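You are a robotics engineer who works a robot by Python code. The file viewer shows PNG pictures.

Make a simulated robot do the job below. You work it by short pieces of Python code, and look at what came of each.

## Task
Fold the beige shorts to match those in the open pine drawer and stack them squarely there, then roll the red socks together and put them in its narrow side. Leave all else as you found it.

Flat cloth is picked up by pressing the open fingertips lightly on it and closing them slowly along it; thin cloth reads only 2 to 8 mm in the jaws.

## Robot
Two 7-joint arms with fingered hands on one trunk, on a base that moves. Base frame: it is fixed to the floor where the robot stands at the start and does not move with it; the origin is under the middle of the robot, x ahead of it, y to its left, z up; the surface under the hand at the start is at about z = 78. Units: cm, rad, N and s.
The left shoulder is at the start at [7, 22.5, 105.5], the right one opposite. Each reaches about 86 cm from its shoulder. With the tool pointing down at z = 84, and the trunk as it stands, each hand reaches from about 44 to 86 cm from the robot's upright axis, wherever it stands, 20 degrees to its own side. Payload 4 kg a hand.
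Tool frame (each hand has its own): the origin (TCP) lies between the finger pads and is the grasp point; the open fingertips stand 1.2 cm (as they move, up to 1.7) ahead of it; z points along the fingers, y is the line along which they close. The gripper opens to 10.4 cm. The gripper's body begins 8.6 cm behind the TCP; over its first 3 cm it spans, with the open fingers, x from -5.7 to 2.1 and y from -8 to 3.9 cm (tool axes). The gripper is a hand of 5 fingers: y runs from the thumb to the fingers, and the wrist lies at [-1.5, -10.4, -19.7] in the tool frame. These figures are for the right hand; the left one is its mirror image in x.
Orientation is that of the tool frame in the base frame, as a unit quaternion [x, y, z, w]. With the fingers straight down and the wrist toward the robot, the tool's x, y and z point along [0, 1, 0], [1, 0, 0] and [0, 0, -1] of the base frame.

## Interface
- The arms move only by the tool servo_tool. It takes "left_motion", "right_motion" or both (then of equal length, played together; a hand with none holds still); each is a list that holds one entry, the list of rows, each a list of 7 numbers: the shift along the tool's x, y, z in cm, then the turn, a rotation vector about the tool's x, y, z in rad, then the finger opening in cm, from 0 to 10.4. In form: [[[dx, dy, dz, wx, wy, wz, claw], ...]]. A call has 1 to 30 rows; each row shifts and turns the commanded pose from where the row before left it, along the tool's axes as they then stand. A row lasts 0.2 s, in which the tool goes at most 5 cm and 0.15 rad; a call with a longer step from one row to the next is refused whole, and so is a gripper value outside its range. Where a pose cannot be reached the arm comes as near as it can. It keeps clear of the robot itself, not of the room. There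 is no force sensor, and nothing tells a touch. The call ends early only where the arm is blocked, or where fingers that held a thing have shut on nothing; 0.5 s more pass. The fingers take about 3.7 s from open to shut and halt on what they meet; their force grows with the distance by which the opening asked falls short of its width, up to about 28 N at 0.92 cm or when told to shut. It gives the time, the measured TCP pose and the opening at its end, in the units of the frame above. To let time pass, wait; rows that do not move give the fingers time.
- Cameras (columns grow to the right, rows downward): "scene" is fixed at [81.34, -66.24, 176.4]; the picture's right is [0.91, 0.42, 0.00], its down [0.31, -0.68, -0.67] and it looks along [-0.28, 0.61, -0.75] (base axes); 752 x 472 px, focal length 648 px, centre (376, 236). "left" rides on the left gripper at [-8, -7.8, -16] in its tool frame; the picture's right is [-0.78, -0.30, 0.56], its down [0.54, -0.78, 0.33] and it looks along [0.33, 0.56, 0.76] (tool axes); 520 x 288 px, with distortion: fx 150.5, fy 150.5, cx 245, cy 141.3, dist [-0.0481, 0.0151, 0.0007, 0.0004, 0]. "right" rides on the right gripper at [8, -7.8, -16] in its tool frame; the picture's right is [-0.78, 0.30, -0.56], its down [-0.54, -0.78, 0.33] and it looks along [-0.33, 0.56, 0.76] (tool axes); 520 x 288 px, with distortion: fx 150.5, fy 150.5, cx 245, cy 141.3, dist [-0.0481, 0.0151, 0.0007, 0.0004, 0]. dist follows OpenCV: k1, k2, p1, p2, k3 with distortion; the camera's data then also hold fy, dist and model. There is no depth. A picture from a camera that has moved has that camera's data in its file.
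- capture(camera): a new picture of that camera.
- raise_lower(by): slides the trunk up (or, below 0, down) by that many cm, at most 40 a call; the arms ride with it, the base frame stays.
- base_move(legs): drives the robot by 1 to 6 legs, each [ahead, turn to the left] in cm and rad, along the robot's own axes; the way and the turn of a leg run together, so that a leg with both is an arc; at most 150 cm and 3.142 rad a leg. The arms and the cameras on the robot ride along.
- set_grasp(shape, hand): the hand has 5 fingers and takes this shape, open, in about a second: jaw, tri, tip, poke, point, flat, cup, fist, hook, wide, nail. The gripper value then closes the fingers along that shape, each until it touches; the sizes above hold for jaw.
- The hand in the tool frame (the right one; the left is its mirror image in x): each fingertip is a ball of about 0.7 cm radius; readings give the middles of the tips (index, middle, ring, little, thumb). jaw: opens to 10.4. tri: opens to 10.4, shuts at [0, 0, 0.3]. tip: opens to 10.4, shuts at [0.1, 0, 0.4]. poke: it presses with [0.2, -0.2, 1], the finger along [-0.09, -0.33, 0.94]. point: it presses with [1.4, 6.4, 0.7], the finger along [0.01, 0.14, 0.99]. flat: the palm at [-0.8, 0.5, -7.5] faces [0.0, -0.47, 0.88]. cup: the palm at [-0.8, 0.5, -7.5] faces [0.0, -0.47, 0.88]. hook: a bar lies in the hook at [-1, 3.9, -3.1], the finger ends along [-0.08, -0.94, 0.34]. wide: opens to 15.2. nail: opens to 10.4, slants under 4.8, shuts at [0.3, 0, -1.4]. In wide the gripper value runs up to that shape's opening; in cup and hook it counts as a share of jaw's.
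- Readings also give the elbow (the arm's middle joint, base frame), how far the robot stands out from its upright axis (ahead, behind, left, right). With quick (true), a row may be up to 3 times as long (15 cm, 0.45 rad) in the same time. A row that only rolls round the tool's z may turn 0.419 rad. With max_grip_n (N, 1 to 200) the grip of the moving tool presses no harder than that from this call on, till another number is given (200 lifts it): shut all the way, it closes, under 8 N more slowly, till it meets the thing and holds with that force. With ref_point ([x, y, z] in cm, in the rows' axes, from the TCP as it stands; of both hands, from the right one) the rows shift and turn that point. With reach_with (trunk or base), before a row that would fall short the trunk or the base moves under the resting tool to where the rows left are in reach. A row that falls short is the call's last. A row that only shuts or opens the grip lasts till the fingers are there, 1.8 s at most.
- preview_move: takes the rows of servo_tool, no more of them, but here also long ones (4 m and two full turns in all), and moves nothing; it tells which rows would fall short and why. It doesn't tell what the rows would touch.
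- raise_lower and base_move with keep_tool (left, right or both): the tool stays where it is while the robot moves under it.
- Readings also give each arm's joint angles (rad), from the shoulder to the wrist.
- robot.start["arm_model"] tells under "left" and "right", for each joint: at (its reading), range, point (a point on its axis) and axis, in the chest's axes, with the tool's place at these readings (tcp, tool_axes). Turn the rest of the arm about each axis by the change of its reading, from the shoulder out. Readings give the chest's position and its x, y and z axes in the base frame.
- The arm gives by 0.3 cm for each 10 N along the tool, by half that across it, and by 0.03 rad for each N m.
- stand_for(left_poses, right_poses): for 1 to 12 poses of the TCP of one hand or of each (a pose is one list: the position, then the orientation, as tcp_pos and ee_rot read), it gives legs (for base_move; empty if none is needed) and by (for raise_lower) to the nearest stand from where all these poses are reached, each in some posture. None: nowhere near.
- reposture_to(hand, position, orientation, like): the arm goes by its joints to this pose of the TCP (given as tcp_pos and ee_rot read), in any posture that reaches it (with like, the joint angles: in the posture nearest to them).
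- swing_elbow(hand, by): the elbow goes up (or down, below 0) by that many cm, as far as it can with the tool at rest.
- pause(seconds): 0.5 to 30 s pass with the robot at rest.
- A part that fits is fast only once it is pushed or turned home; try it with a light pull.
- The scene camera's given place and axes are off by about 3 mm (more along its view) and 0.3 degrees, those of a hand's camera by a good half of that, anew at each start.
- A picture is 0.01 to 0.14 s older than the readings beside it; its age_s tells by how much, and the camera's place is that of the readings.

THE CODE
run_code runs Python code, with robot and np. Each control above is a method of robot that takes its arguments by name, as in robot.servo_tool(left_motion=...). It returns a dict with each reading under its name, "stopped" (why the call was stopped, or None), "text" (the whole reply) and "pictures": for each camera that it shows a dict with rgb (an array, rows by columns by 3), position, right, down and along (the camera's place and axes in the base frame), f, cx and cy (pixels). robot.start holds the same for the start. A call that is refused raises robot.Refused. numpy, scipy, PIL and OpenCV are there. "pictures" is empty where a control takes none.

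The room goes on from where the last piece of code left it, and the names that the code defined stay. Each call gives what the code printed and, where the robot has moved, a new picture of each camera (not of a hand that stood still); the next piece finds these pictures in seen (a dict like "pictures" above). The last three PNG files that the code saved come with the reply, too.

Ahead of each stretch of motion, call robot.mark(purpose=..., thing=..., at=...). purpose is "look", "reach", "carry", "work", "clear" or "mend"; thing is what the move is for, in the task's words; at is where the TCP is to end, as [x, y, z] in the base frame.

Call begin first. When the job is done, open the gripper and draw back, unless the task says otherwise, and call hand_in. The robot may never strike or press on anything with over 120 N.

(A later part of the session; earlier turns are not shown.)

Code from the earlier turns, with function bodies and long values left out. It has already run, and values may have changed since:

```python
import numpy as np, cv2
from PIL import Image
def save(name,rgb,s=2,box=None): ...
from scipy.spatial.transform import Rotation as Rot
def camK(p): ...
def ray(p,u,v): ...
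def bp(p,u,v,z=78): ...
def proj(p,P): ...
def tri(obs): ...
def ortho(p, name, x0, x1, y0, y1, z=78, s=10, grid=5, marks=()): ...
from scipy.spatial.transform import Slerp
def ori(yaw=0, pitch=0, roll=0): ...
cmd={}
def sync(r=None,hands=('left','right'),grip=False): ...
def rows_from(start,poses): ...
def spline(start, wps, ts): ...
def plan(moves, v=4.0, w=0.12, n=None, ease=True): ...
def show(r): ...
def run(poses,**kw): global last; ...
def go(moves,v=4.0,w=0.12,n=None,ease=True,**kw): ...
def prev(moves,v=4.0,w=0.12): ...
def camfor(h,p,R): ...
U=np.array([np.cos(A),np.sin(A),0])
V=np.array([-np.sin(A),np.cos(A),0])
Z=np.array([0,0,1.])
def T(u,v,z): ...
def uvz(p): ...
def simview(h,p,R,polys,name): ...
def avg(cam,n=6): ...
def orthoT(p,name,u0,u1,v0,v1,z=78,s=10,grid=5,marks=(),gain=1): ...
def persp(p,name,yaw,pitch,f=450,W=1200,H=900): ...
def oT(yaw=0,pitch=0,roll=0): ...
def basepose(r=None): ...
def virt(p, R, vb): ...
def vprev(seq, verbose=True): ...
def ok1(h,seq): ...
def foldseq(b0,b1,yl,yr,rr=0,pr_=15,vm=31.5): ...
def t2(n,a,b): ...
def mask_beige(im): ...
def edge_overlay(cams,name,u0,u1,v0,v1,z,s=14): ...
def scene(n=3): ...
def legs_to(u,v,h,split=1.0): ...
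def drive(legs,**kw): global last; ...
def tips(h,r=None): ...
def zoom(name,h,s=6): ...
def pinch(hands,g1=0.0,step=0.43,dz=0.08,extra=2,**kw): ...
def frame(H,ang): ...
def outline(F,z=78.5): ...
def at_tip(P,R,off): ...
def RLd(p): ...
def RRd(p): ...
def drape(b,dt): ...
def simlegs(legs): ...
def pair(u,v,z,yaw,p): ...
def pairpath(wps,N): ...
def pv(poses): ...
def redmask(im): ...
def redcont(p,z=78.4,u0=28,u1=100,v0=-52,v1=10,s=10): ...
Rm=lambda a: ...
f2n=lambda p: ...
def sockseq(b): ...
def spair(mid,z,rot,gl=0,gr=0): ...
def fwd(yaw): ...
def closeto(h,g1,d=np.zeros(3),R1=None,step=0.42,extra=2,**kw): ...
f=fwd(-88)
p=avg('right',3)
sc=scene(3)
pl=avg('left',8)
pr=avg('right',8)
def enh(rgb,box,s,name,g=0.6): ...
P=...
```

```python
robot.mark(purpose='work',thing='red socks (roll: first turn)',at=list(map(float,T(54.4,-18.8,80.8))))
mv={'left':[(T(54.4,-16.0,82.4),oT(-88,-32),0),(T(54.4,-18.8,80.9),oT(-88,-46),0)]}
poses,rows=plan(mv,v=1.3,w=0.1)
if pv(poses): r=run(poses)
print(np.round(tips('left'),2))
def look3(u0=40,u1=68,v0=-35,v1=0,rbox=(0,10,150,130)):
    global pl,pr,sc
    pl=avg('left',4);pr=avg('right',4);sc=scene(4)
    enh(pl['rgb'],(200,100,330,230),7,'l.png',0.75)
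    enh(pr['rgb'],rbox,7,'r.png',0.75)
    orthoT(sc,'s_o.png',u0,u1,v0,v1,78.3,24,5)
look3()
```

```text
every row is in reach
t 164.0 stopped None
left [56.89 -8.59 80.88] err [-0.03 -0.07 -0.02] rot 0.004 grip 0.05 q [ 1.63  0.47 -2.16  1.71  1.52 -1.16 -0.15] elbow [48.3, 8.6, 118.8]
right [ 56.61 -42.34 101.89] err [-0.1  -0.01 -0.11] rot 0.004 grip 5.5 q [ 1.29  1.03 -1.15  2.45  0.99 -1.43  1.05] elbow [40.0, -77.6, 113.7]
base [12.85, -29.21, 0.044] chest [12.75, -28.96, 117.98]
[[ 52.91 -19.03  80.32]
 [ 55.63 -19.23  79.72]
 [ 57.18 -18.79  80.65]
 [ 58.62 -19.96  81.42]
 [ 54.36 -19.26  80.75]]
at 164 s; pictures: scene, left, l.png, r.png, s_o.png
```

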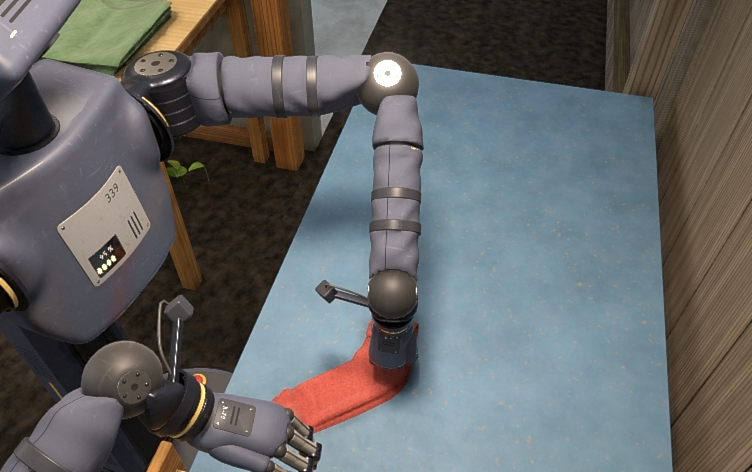

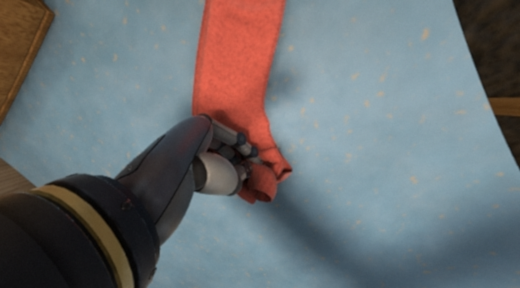

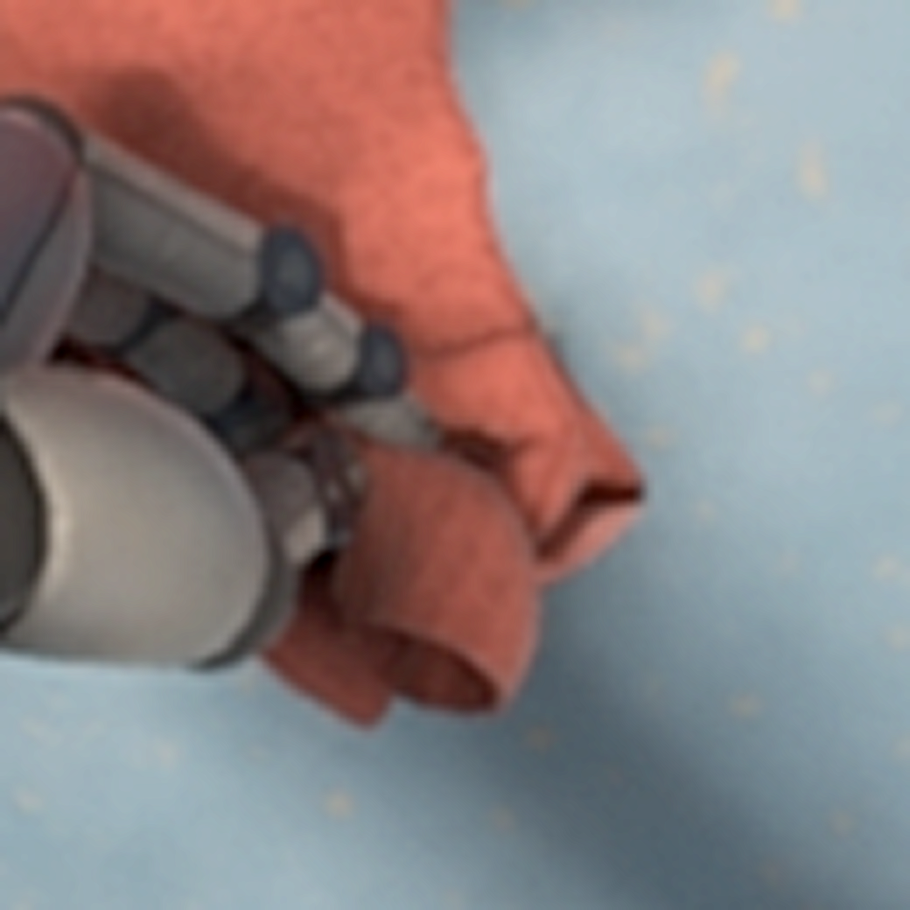

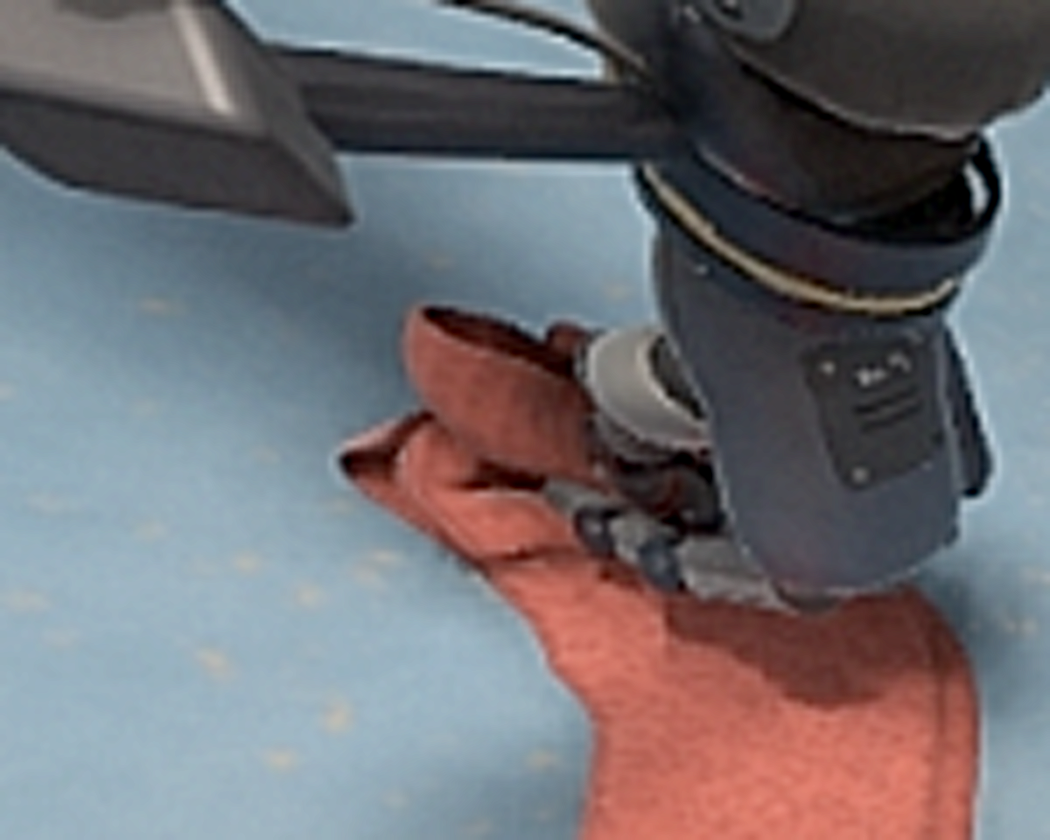

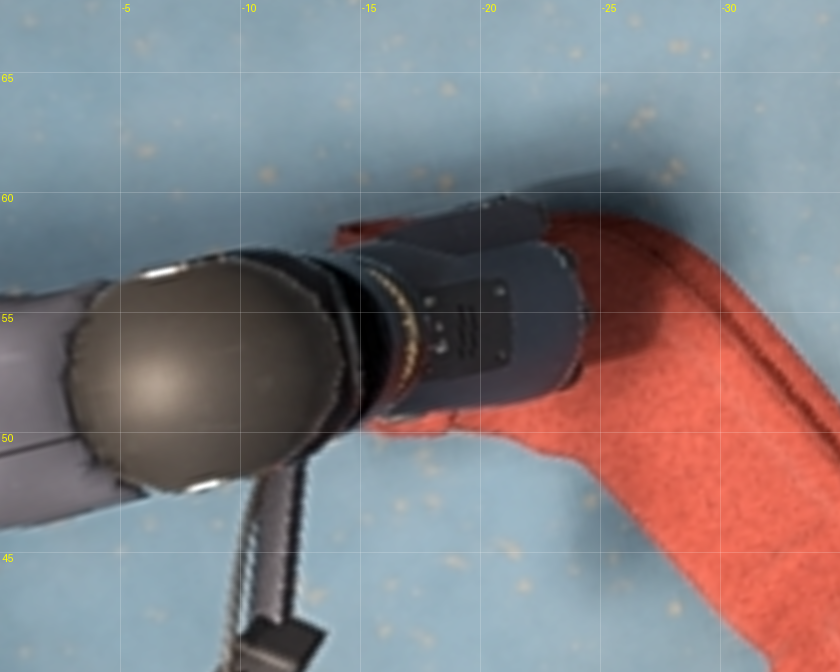

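```python
robot.mark(purpose='clear',thing='red socks (first turn)',at=list(map(float,T(54.4,-19.6,81.7))))
p0,R0_,g0=cmd['left']
sl=Slerp([0,1],Rot.concatenate([R0_,oT(-88,-42)]))
ps=[(p0+(T(54.4,-19.5,81.7)-p0)*(i+1)/5,sl((i+1)/5),2.7*(i+1)/5) for i in range(5)]
r=run({'left':ps})
robot.mark(purpose='reach',thing='red socks (roll: second turn)',at=list(map(float,T(54.4,-13,85))))
mv={'left':[(T(54.4,-20.8,84.2),oT(-88,-32),3.8),(T(54.4,-18,87),oT(-88,-8),4.6),(T(54.4,-13,85.5),oT(-88,18),5.0)]}
poses,rows=plan(mv,v=2.5,w=0.13)
if pv(poses): r=run(poses)
print(np.round(tips('left'),2))
look3()
```

```text
t 165.5 stopped None
left [57.04 -9.26 81.66] err [-0.01 -0.05 -0.04] rot 0.004 grip 2.74 q [ 1.65  0.51 -2.14  1.75  1.52 -1.12 -0.15] elbow [47.7, 9.8, 119.1]
right [ 56.63 -42.31 101.92] err [-0.08  0.02 -0.08] rot 0.004 grip 5.5 q [ 1.29  1.03 -1.15  2.45  0.99 -1.43  1.05] elbow [40.0, -77.6, 113.7]
base [12.86, -29.21, 0.044] chest [12.77, -28.93, 117.97]
every row is in reach
t 168.1 stopped None
left [55.9  -2.78 85.4 ] err [ 0.04  0.04 -0.1 ] rot 0.007 grip 4.92 q [ 1.21  1.27 -1.68  1.77  2.48 -0.75 -1.55] elbow [28.2, 25.3, 113.7]
right [ 56.63 -42.31 101.92] err [-0.08  0.02 -0.08] rot 0.004 grip 5.5 q [ 1.29  1.03 -1.15  2.45  0.99 -1.43  1.05] elbow [40.0, -77.6, 113.7]
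base [12.86, -29.21, 0.044] chest [12.77, -28.92, 117.97]
[[ 53.99 -16.13  86.02]
 [ 55.7  -16.09  86.04]
 [ 57.34 -15.96  86.4 ]
 [ 58.9  -15.63  87.61]
 [ 54.33 -10.03  84.03]]
at 168 s; pictures: scene, left, l.png, r.png, s_o.png
```

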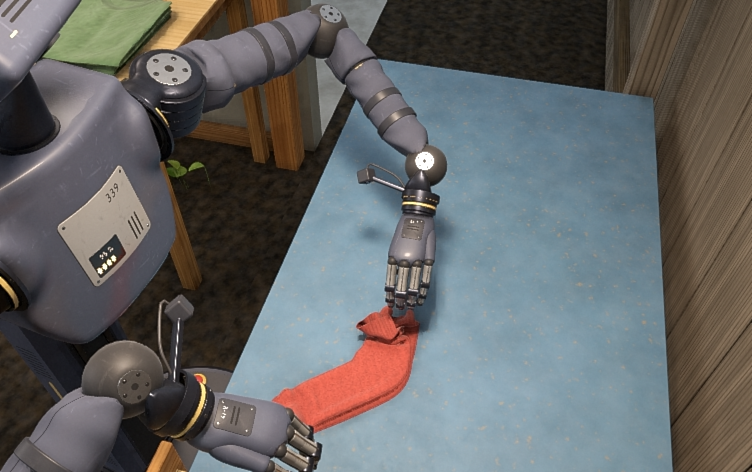

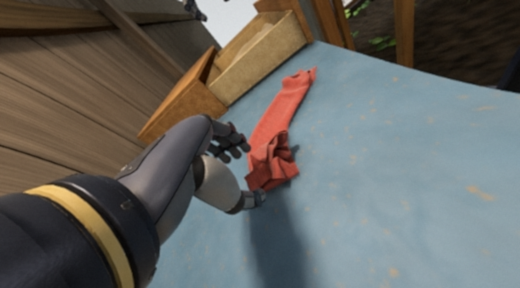

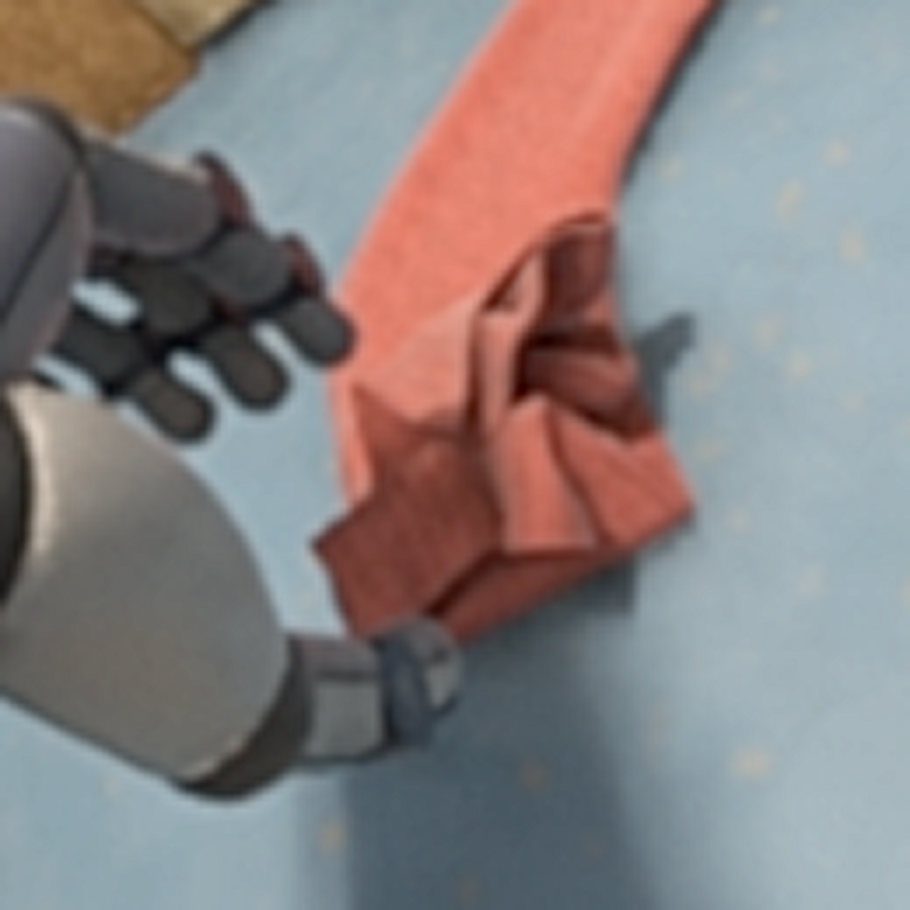

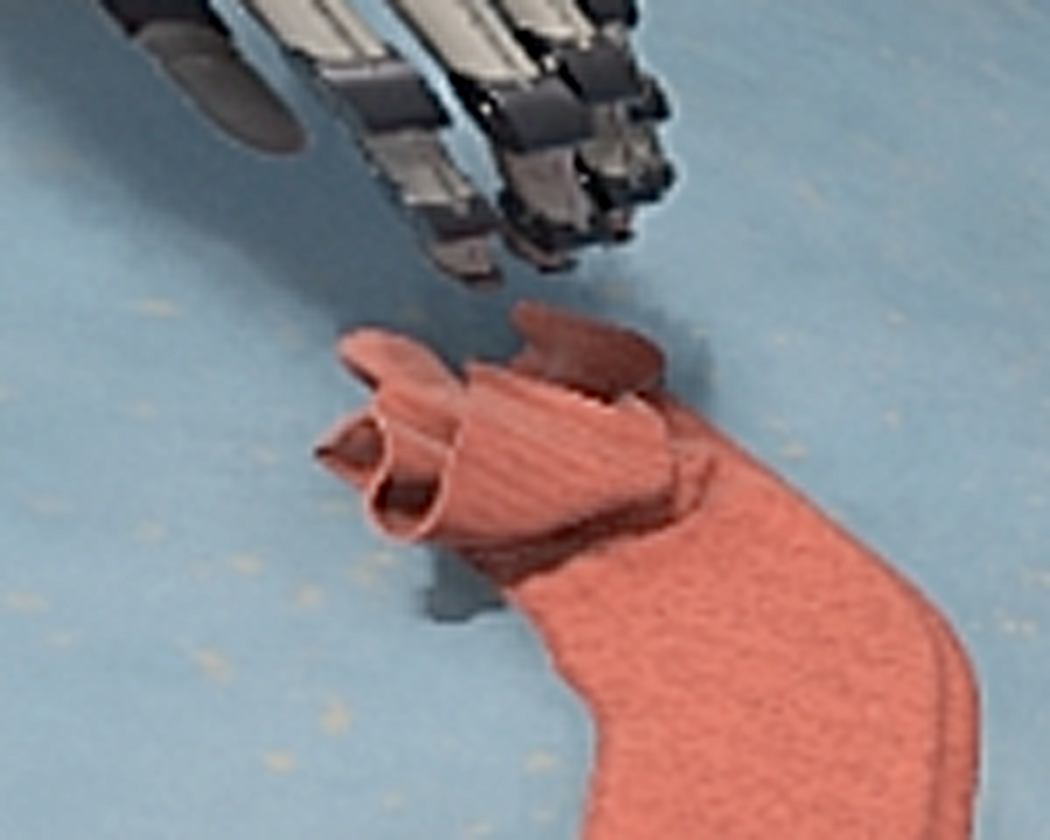

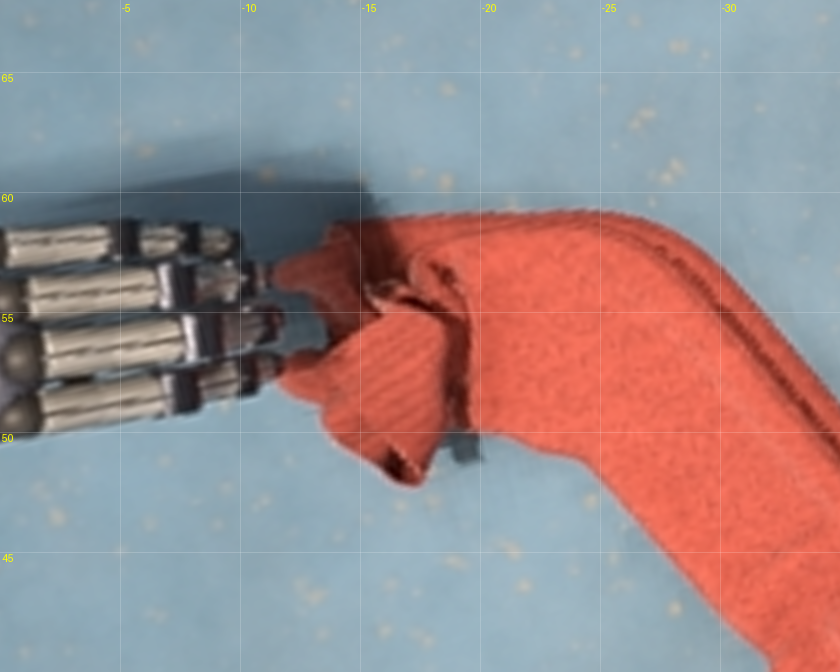

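```python
def tr(a,b):
    t=tri([(pr,*a),(pl,*b)])
    return np.round(uvz(t[0] if isinstance(t,tuple) else t),1),(np.round(t[1],2) if isinstance(t,tuple) else None)
R7=lambda x,y:(x/7-0.43,10+y/7-0.43); L7=lambda x,y:(200+x/7-0.43,100+y/7-0.43)
for n,a,b in [('A',R7(400,540),L7(600,212)),('B',R7(470,365),L7(480,310)),('C',R7(345,340),L7(590,547)),('C2',R7(345,340),L7(505,550)),('D',R7(515,305),L7(315,545)),('D2',R7(515,305),L7(505,550)),('E',R7(318,455),L7(692,510))]:
    print(n,tr(a,b))
print([np.round(uvz(bp(pl,*L7(*q),z=78.3)),1) for q in [(692,515),(600,565),(470,638)]])
save('s.png',sc['rgb'],9,(340,280,440,370))
```

```text
A (array([ 48.7, -19.8,  81.9]), array([0.04, 0.04]))
B (array([ 52.2, -17.3,  83.7]), array([0.59, 0.59]))
C (array([ 52.4, -13. ,  80.4]), array([0.32, 0.32]))
C2 (array([ 53. , -13.2,  81. ]), array([0.51, 0.51]))
D (array([ 56.4, -14.3,  82.5]), array([0.66, 0.66]))
D2 (array([ 55. , -13.8,  81. ]), array([1.33, 1.33]))
E (array([ 50.4, -14.2,  78.2]), array([0.06, 0.06]))
[array([ 50.3, -13.9,  78.3]), array([ 52.6, -13.8,  78.3]), array([ 56.1, -13.6,  78.3])]
at 168 s; pictures: s.png
```

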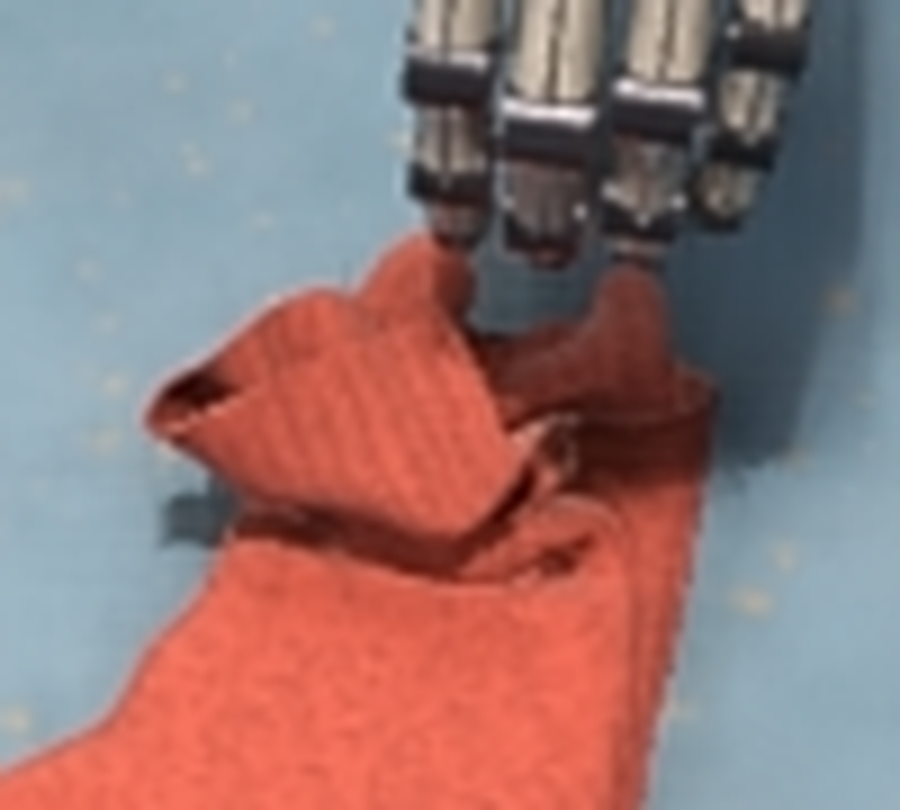

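```python
def from_thumb(u,v,z,R,g): return at_tip(T(u,v,z),R,[-0.05,-(g/2+0.8),0.31])
def edge_close(h,th0,th1,R,g0,gend=0.9,step=0.45,extra=2,R1=None,**kw):
    n=int(np.ceil(g0/step));ps=[]
    sl=Slerp([0,1],Rot.concatenate([R,R1 if R1 is not None else R]))
    for i in range(n+extra):
        g=max(0,g0*(1-(i+1)/n));ge=max(g,gend);s=(g0-ge)/(g0-gend)
        th=np.array(th0)+(np.array(th1)-np.array(th0))*s
        ps.append((from_thumb(*th,sl(s),ge),sl(s),g))
    return ps
R=oT(-89,38);g0=4.8
th0=(53.9,-12.0,78.85);th1=(53.9,-15.1,78.8)
P0=from_thumb(*th0,R,g0)
robot.mark(purpose='reach',thing='red socks (roll: second turn)',at=list(map(float,P0)))
poses,rows=plan({'left':[(from_thumb(54.0,-10.8,81.0,oT(-89,32),g0),oT(-89,32),g0),(P0,R,g0)]},v=2,w=0.11)
ps=edge_close('left',th0,th1,R,g0)
allp={'left':poses['left']+ps}
print(len(allp['left']),pv(allp))
r=run(poses)
print(np.round(tips('left'),2))
look3()
```

```text
every row is in reach
17 True
t 169.4 stopped None
left [55.65 -4.14 81.08] err [-0.05  0.06  0.02] rot 0.005 grip 4.75 q [ 0.71  1.15 -1.3   1.5   2.86 -0.96 -2.05] elbow [27.8, 23.6, 106.6]
right [ 56.61 -42.31 101.93] err [-0.1   0.02 -0.07] rot 0.004 grip 5.5 q [ 1.3   1.03 -1.15  2.45  0.99 -1.43  1.05] elbow [40.0, -77.6, 113.7]
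base [12.86, -29.21, 0.044] chest [12.73, -28.93, 117.92]
[[ 53.34 -16.97  82.63]
 [ 55.06 -16.98  82.64]
 [ 56.75 -16.63  82.99]
 [ 58.31 -16.13  84.11]
 [ 53.86 -12.03  78.95]]
at 169 s; pictures: scene, left, l.png, r.png, s_o.png
```

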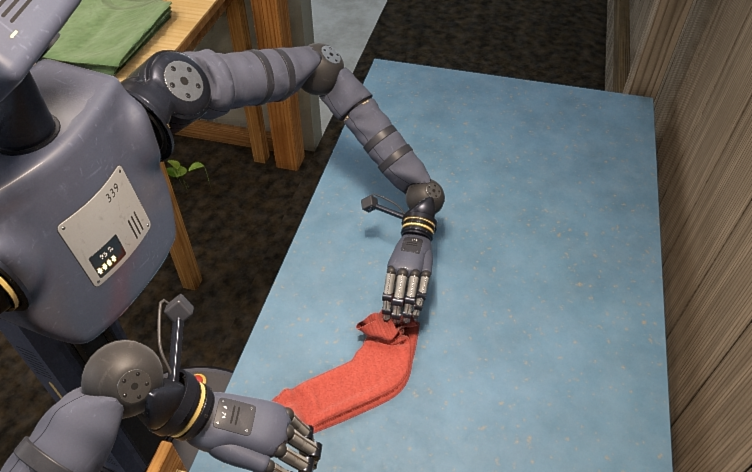

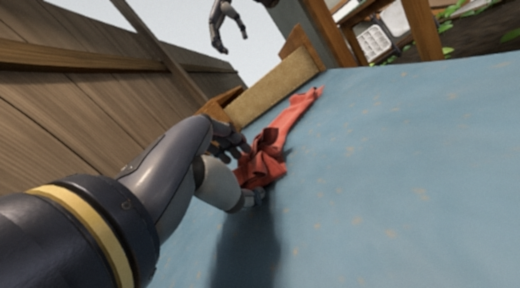

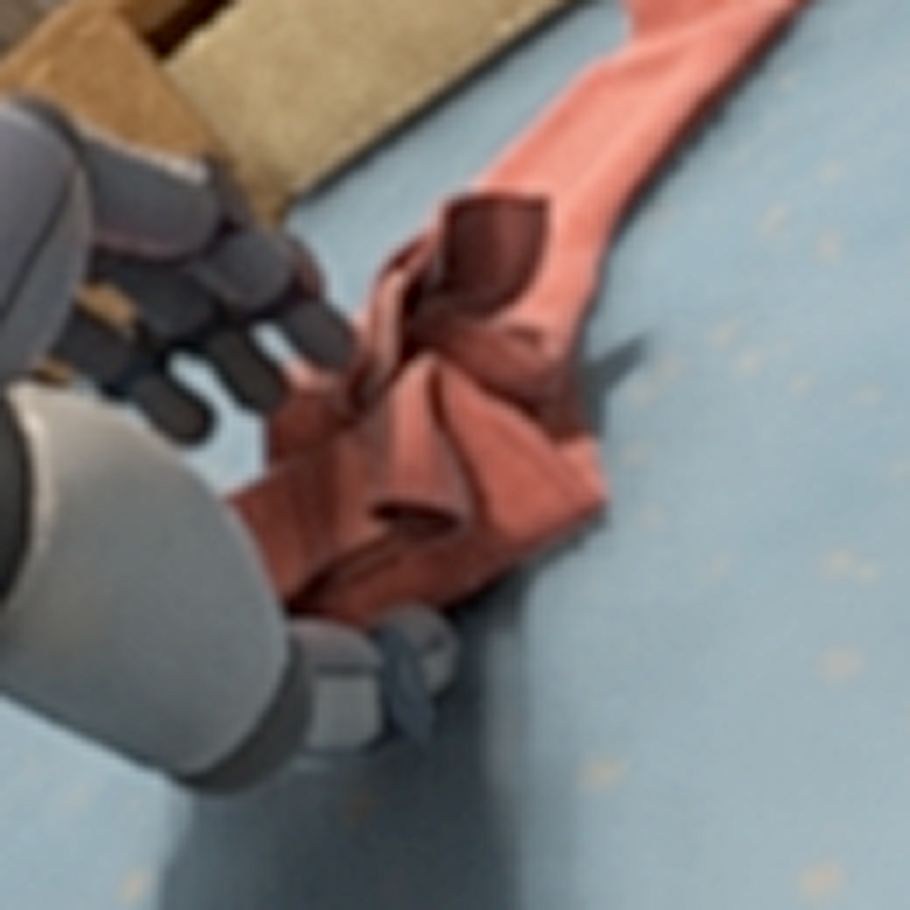

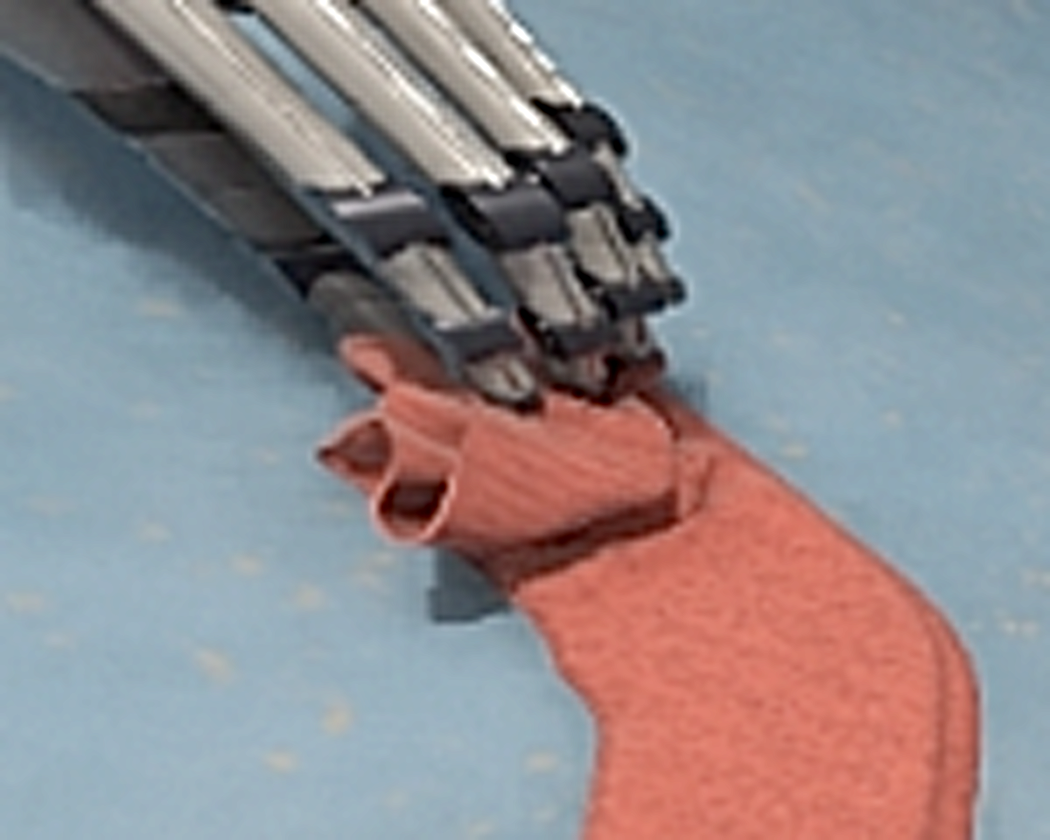

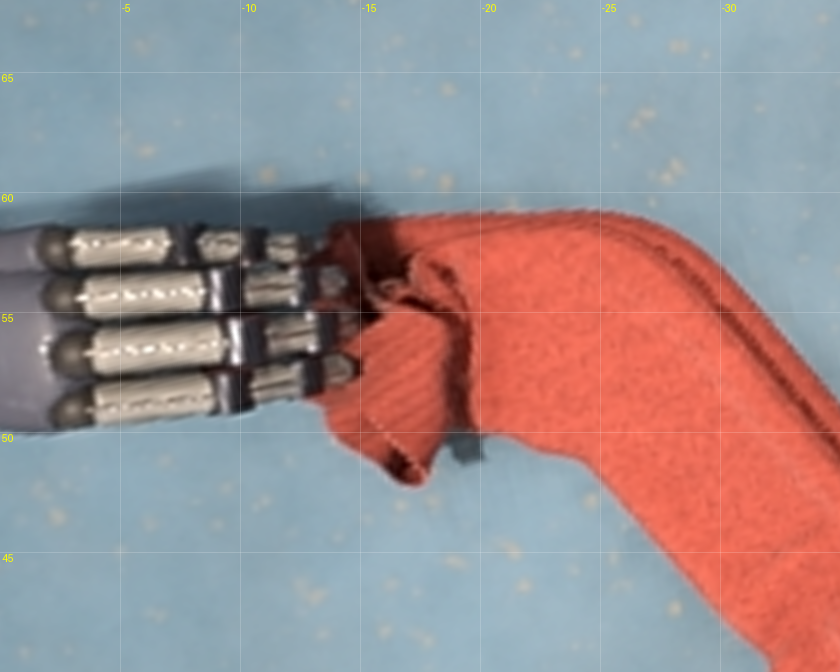

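```python
robot.mark(purpose='work',thing='red socks (roll: second turn)',at=list(map(float,T(54,-18.6,82.6))))
ps=edge_close('left',(53.9,-12.0,78.8),(53.9,-15.2,78.72),R,g0)
r=run({'left':ps},max_grip_n=14)
print(np.round(tips('left'),2), uvz(cmd['left'][0]))
look3()
```

```text
t 172.8 stopped None
left [55.91 -5.77 79.74] err [-0.07  0.07  0.01] rot 0.003 grip 0.94 q [ 0.48  1.06 -0.99  1.49  2.66 -0.98 -1.93] elbow [26.7, 22.2, 102.8]
right [ 56.61 -42.3  101.93] err [-0.1   0.03 -0.07] rot 0.004 grip 5.5 q [ 1.3   1.03 -1.15  2.45  0.99 -1.43  1.05] elbow [40.0, -77.6, 113.7]
base [12.85, -29.21, 0.044] chest [12.74, -28.92, 117.9]
[[ 53.39 -17.16  80.15]
 [ 55.03 -16.95  80.2 ]
 [ 56.65 -16.6   80.3 ]
 [ 58.24 -15.98  81.34]
 [ 53.8  -15.86  79.87]] [ 53.96 -15.99  79.73]
at 173 s; pictures: scene, left, l.png, r.png, s_o.png
```

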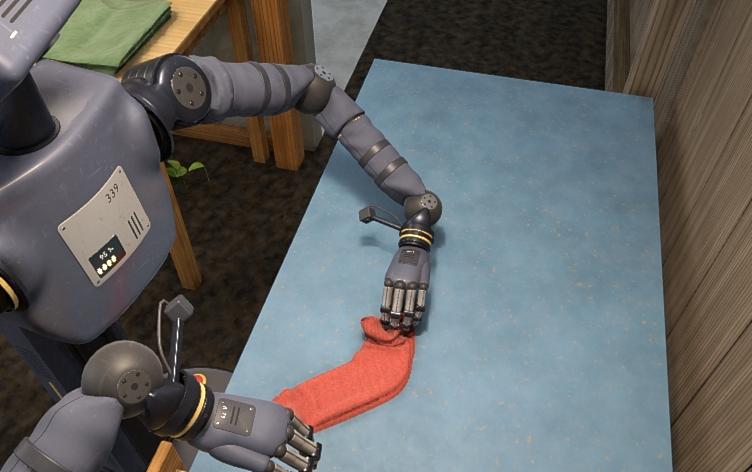

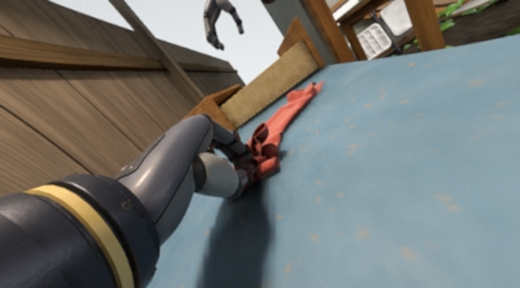

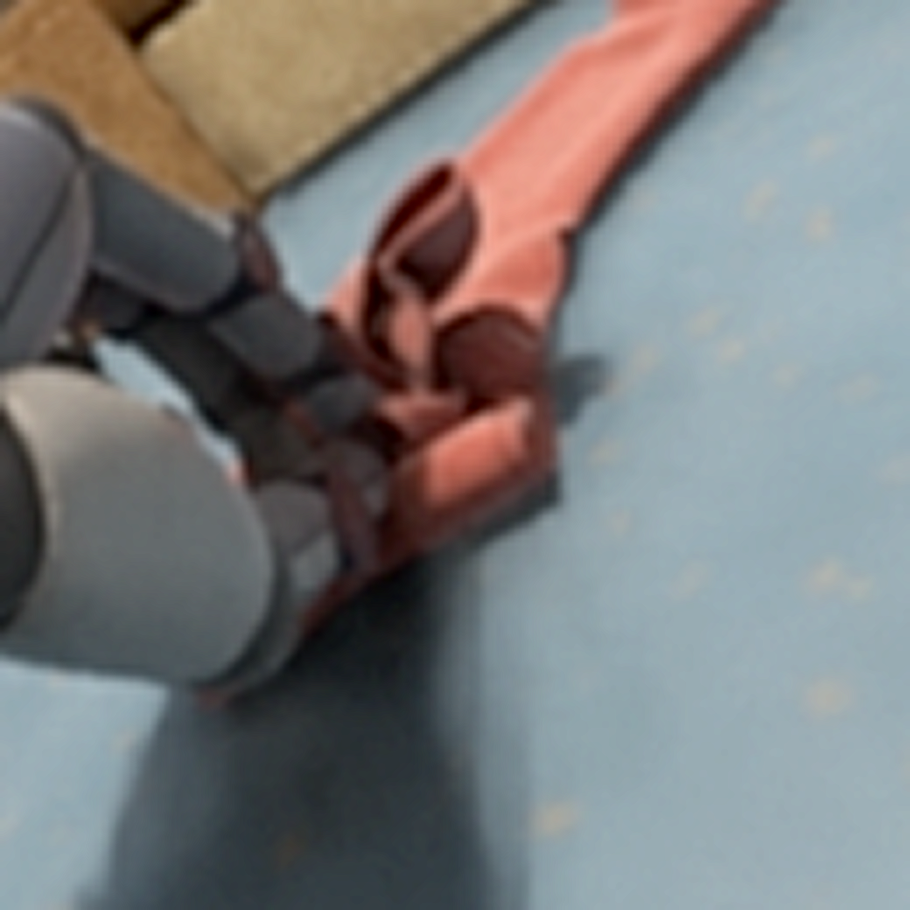

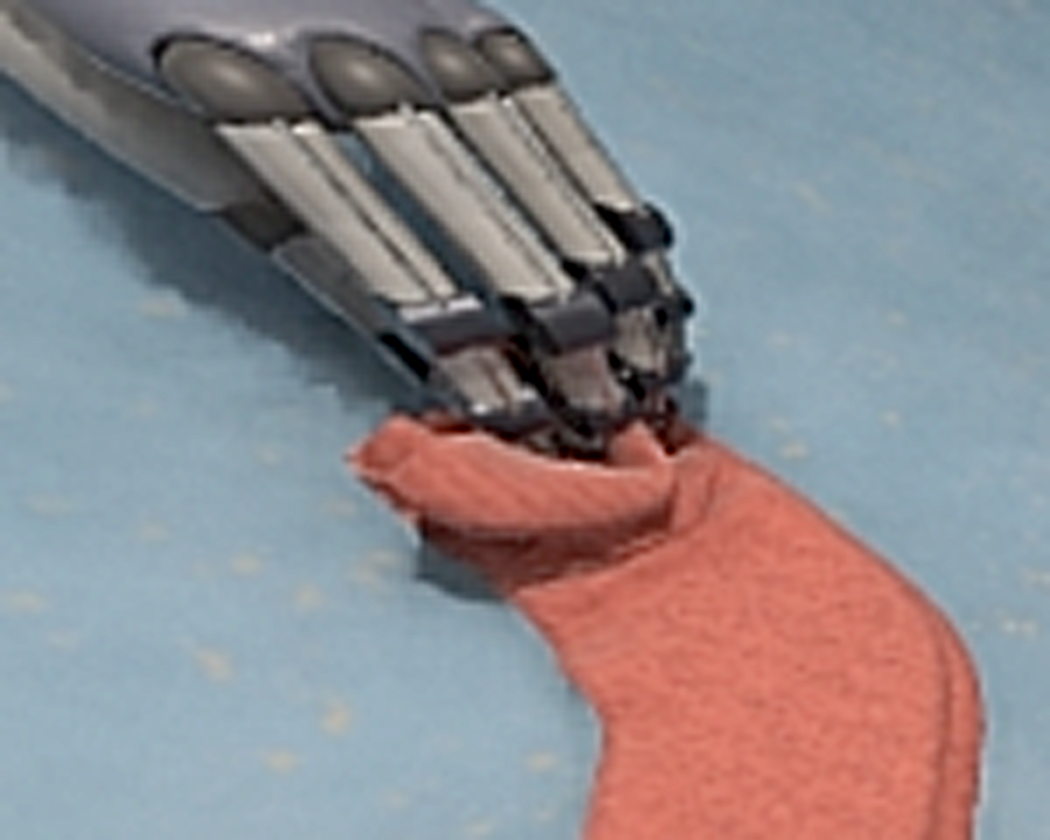

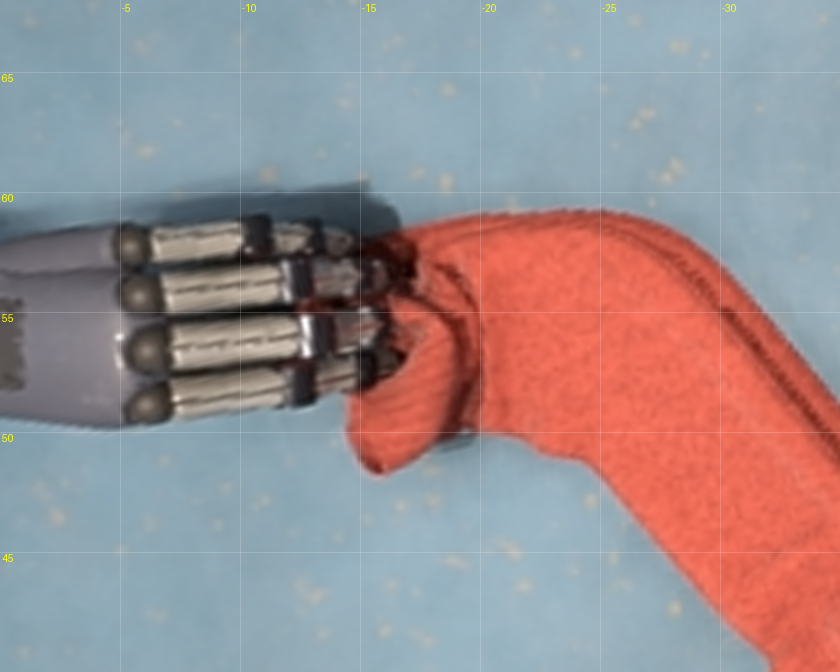

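```python
mv={'left':[(T(54,-16.9,81.6),oT(-89,20),0),(T(54,-19.2,82.7),oT(-89,-8),0)]}
poses,rows=plan(mv,v=1.3,w=0.11)
if pv(poses): r=run(poses)
print(np.round(tips('left'),2))
look3()
```

```text
every row is in reach
t 175.0 stopped None
left [56.63 -8.92 82.69] err [ 0.03  0.07 -0.01] rot 0.004 grip 0.84 q [ 1.04  0.98 -1.36  1.89  1.51 -1.01 -0.61] elbow [35.1, 20.9, 108.2]
right [ 56.65 -42.31 101.9 ] err [-0.06  0.02 -0.1 ] rot 0.005 grip 5.5 q [ 1.29  1.03 -1.15  2.45  0.99 -1.43  1.05] elbow [40.0, -77.6, 113.7]
base [12.85, -29.21, 0.044] chest [12.79, -28.94, 117.95]
[[ 53.4  -20.23  82.16]
 [ 55.15 -20.03  82.37]
 [ 56.9  -19.88  82.59]
 [ 58.33 -20.27  83.77]
 [ 54.02 -19.15  82.82]]
at 175 s; pictures: scene, left, l.png, r.png, s_o.png
```

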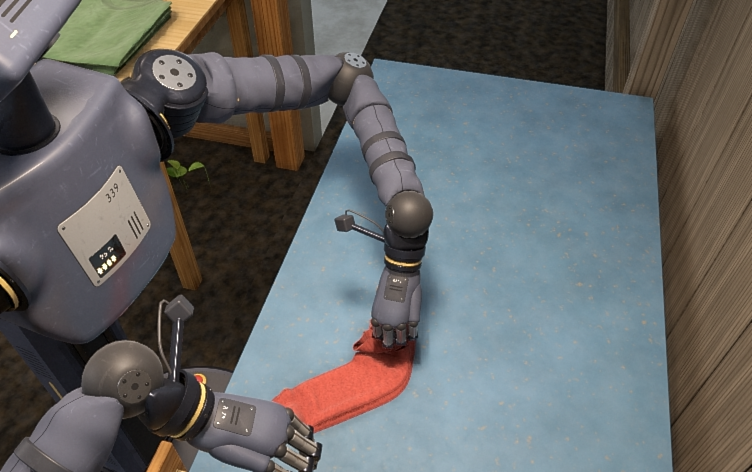

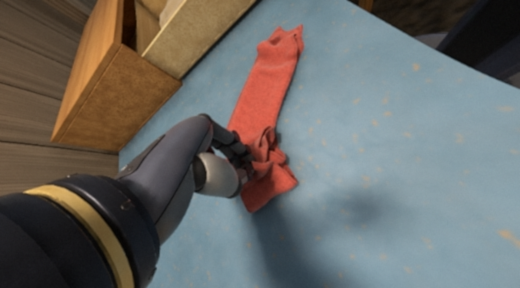

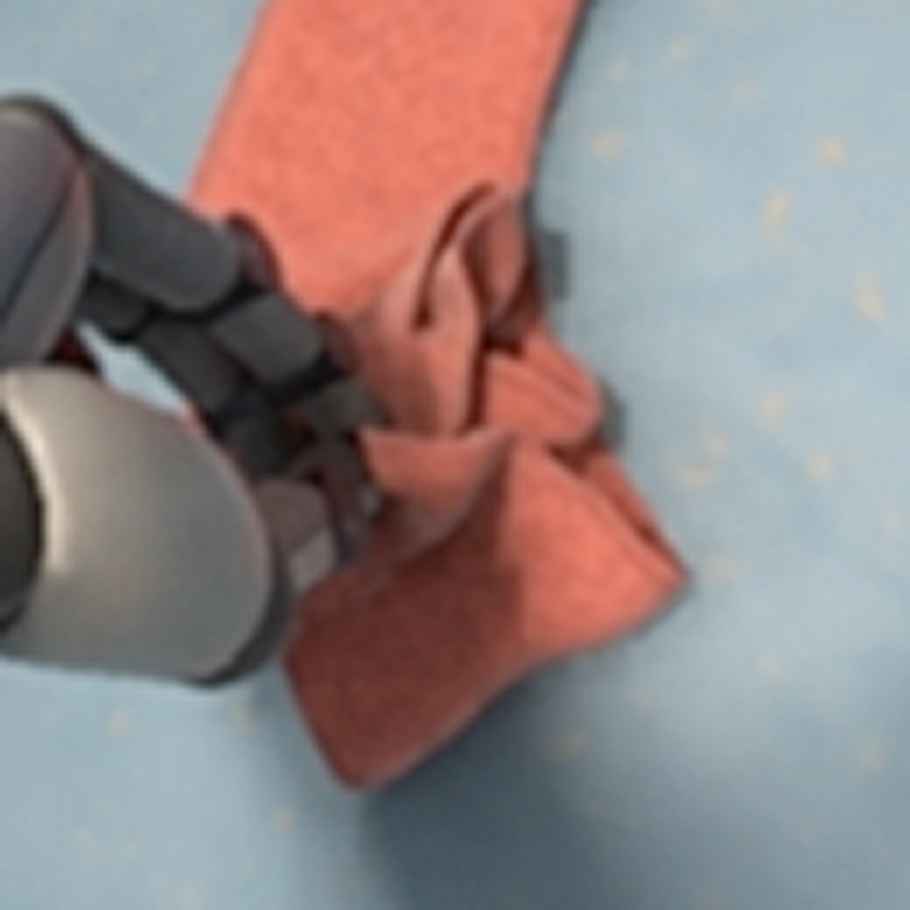

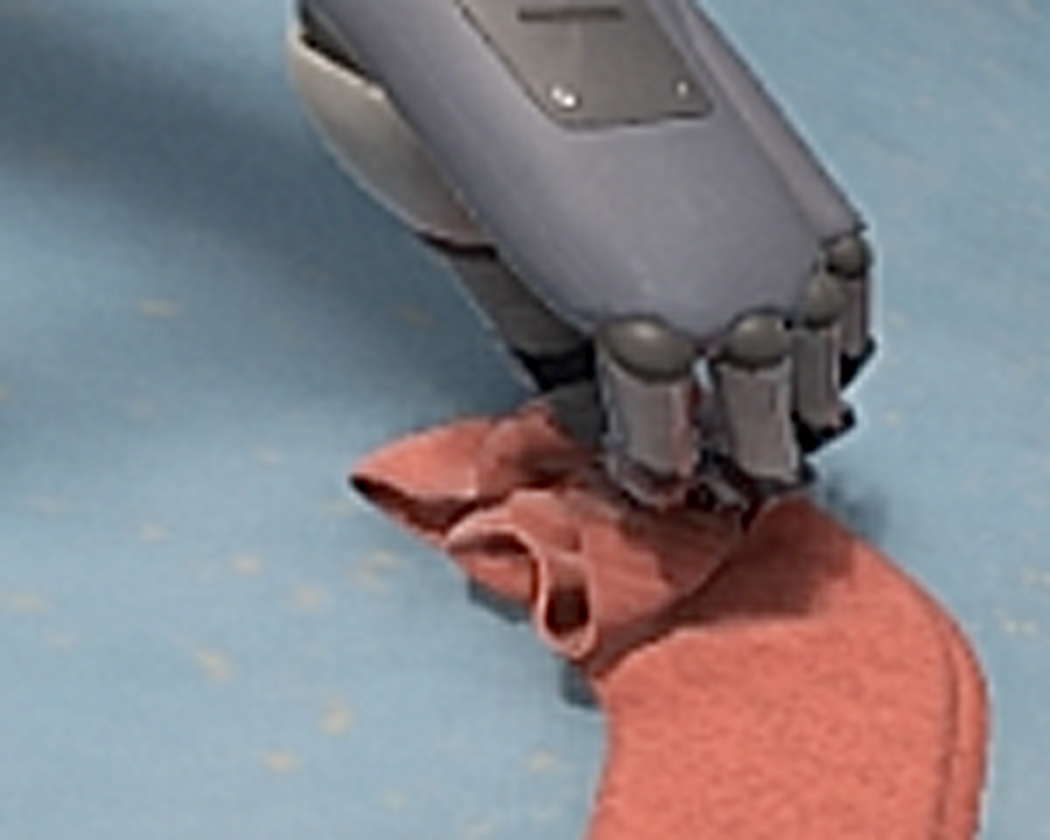

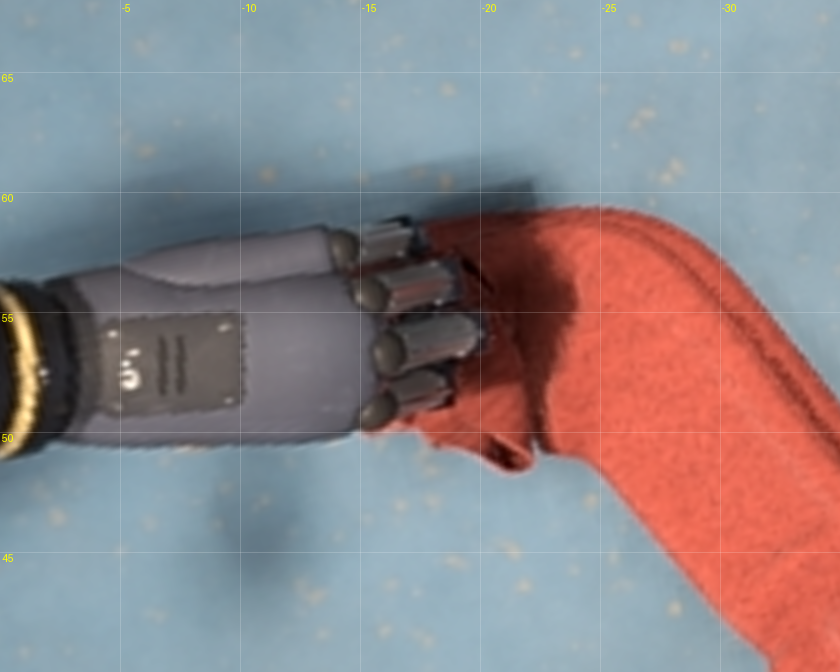

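```python
robot.mark(purpose='work',thing='red socks (roll: second turn)',at=list(map(float,T(54,-22.7,81.4))))
mv={'left':[(T(54,-21.4,83.0),oT(-89,-28),0),(T(54,-22.8,81.4),oT(-90,-50),0)]}
poses,rows=plan(mv,v=1.3,w=0.12)
if pv(poses): r=run(poses)
print(np.round(tips('left'),2))
look3(rbox=(10,20,160,150))
```

```text
every row is in reach
t 177.2 stopped None
left [ 57.28 -12.51  81.38] err [ 0.02  0.02 -0.02] rot 0.005 grip 0.84 q [ 1.23  0.43 -1.62  1.64  1.21 -1.63 -0.19] elbow [47.2, 7.2, 107.7]
right [ 56.65 -42.32 101.91] err [-0.06  0.01 -0.09] rot 0.005 grip 5.5 q [ 1.29  1.03 -1.15  2.45  0.99 -1.43  1.05] elbow [40.0, -77.6, 113.7]
base [12.85, -29.21, 0.044] chest [12.79, -28.95, 117.95]
[[ 53.37 -23.23  80.26]
 [ 55.12 -23.25  80.54]
 [ 56.87 -23.32  80.78]
 [ 58.28 -24.43  81.38]
 [ 54.   -22.89  81.36]]
at 178 s; pictures: scene, left, l.png, r.png, s_o.png
```

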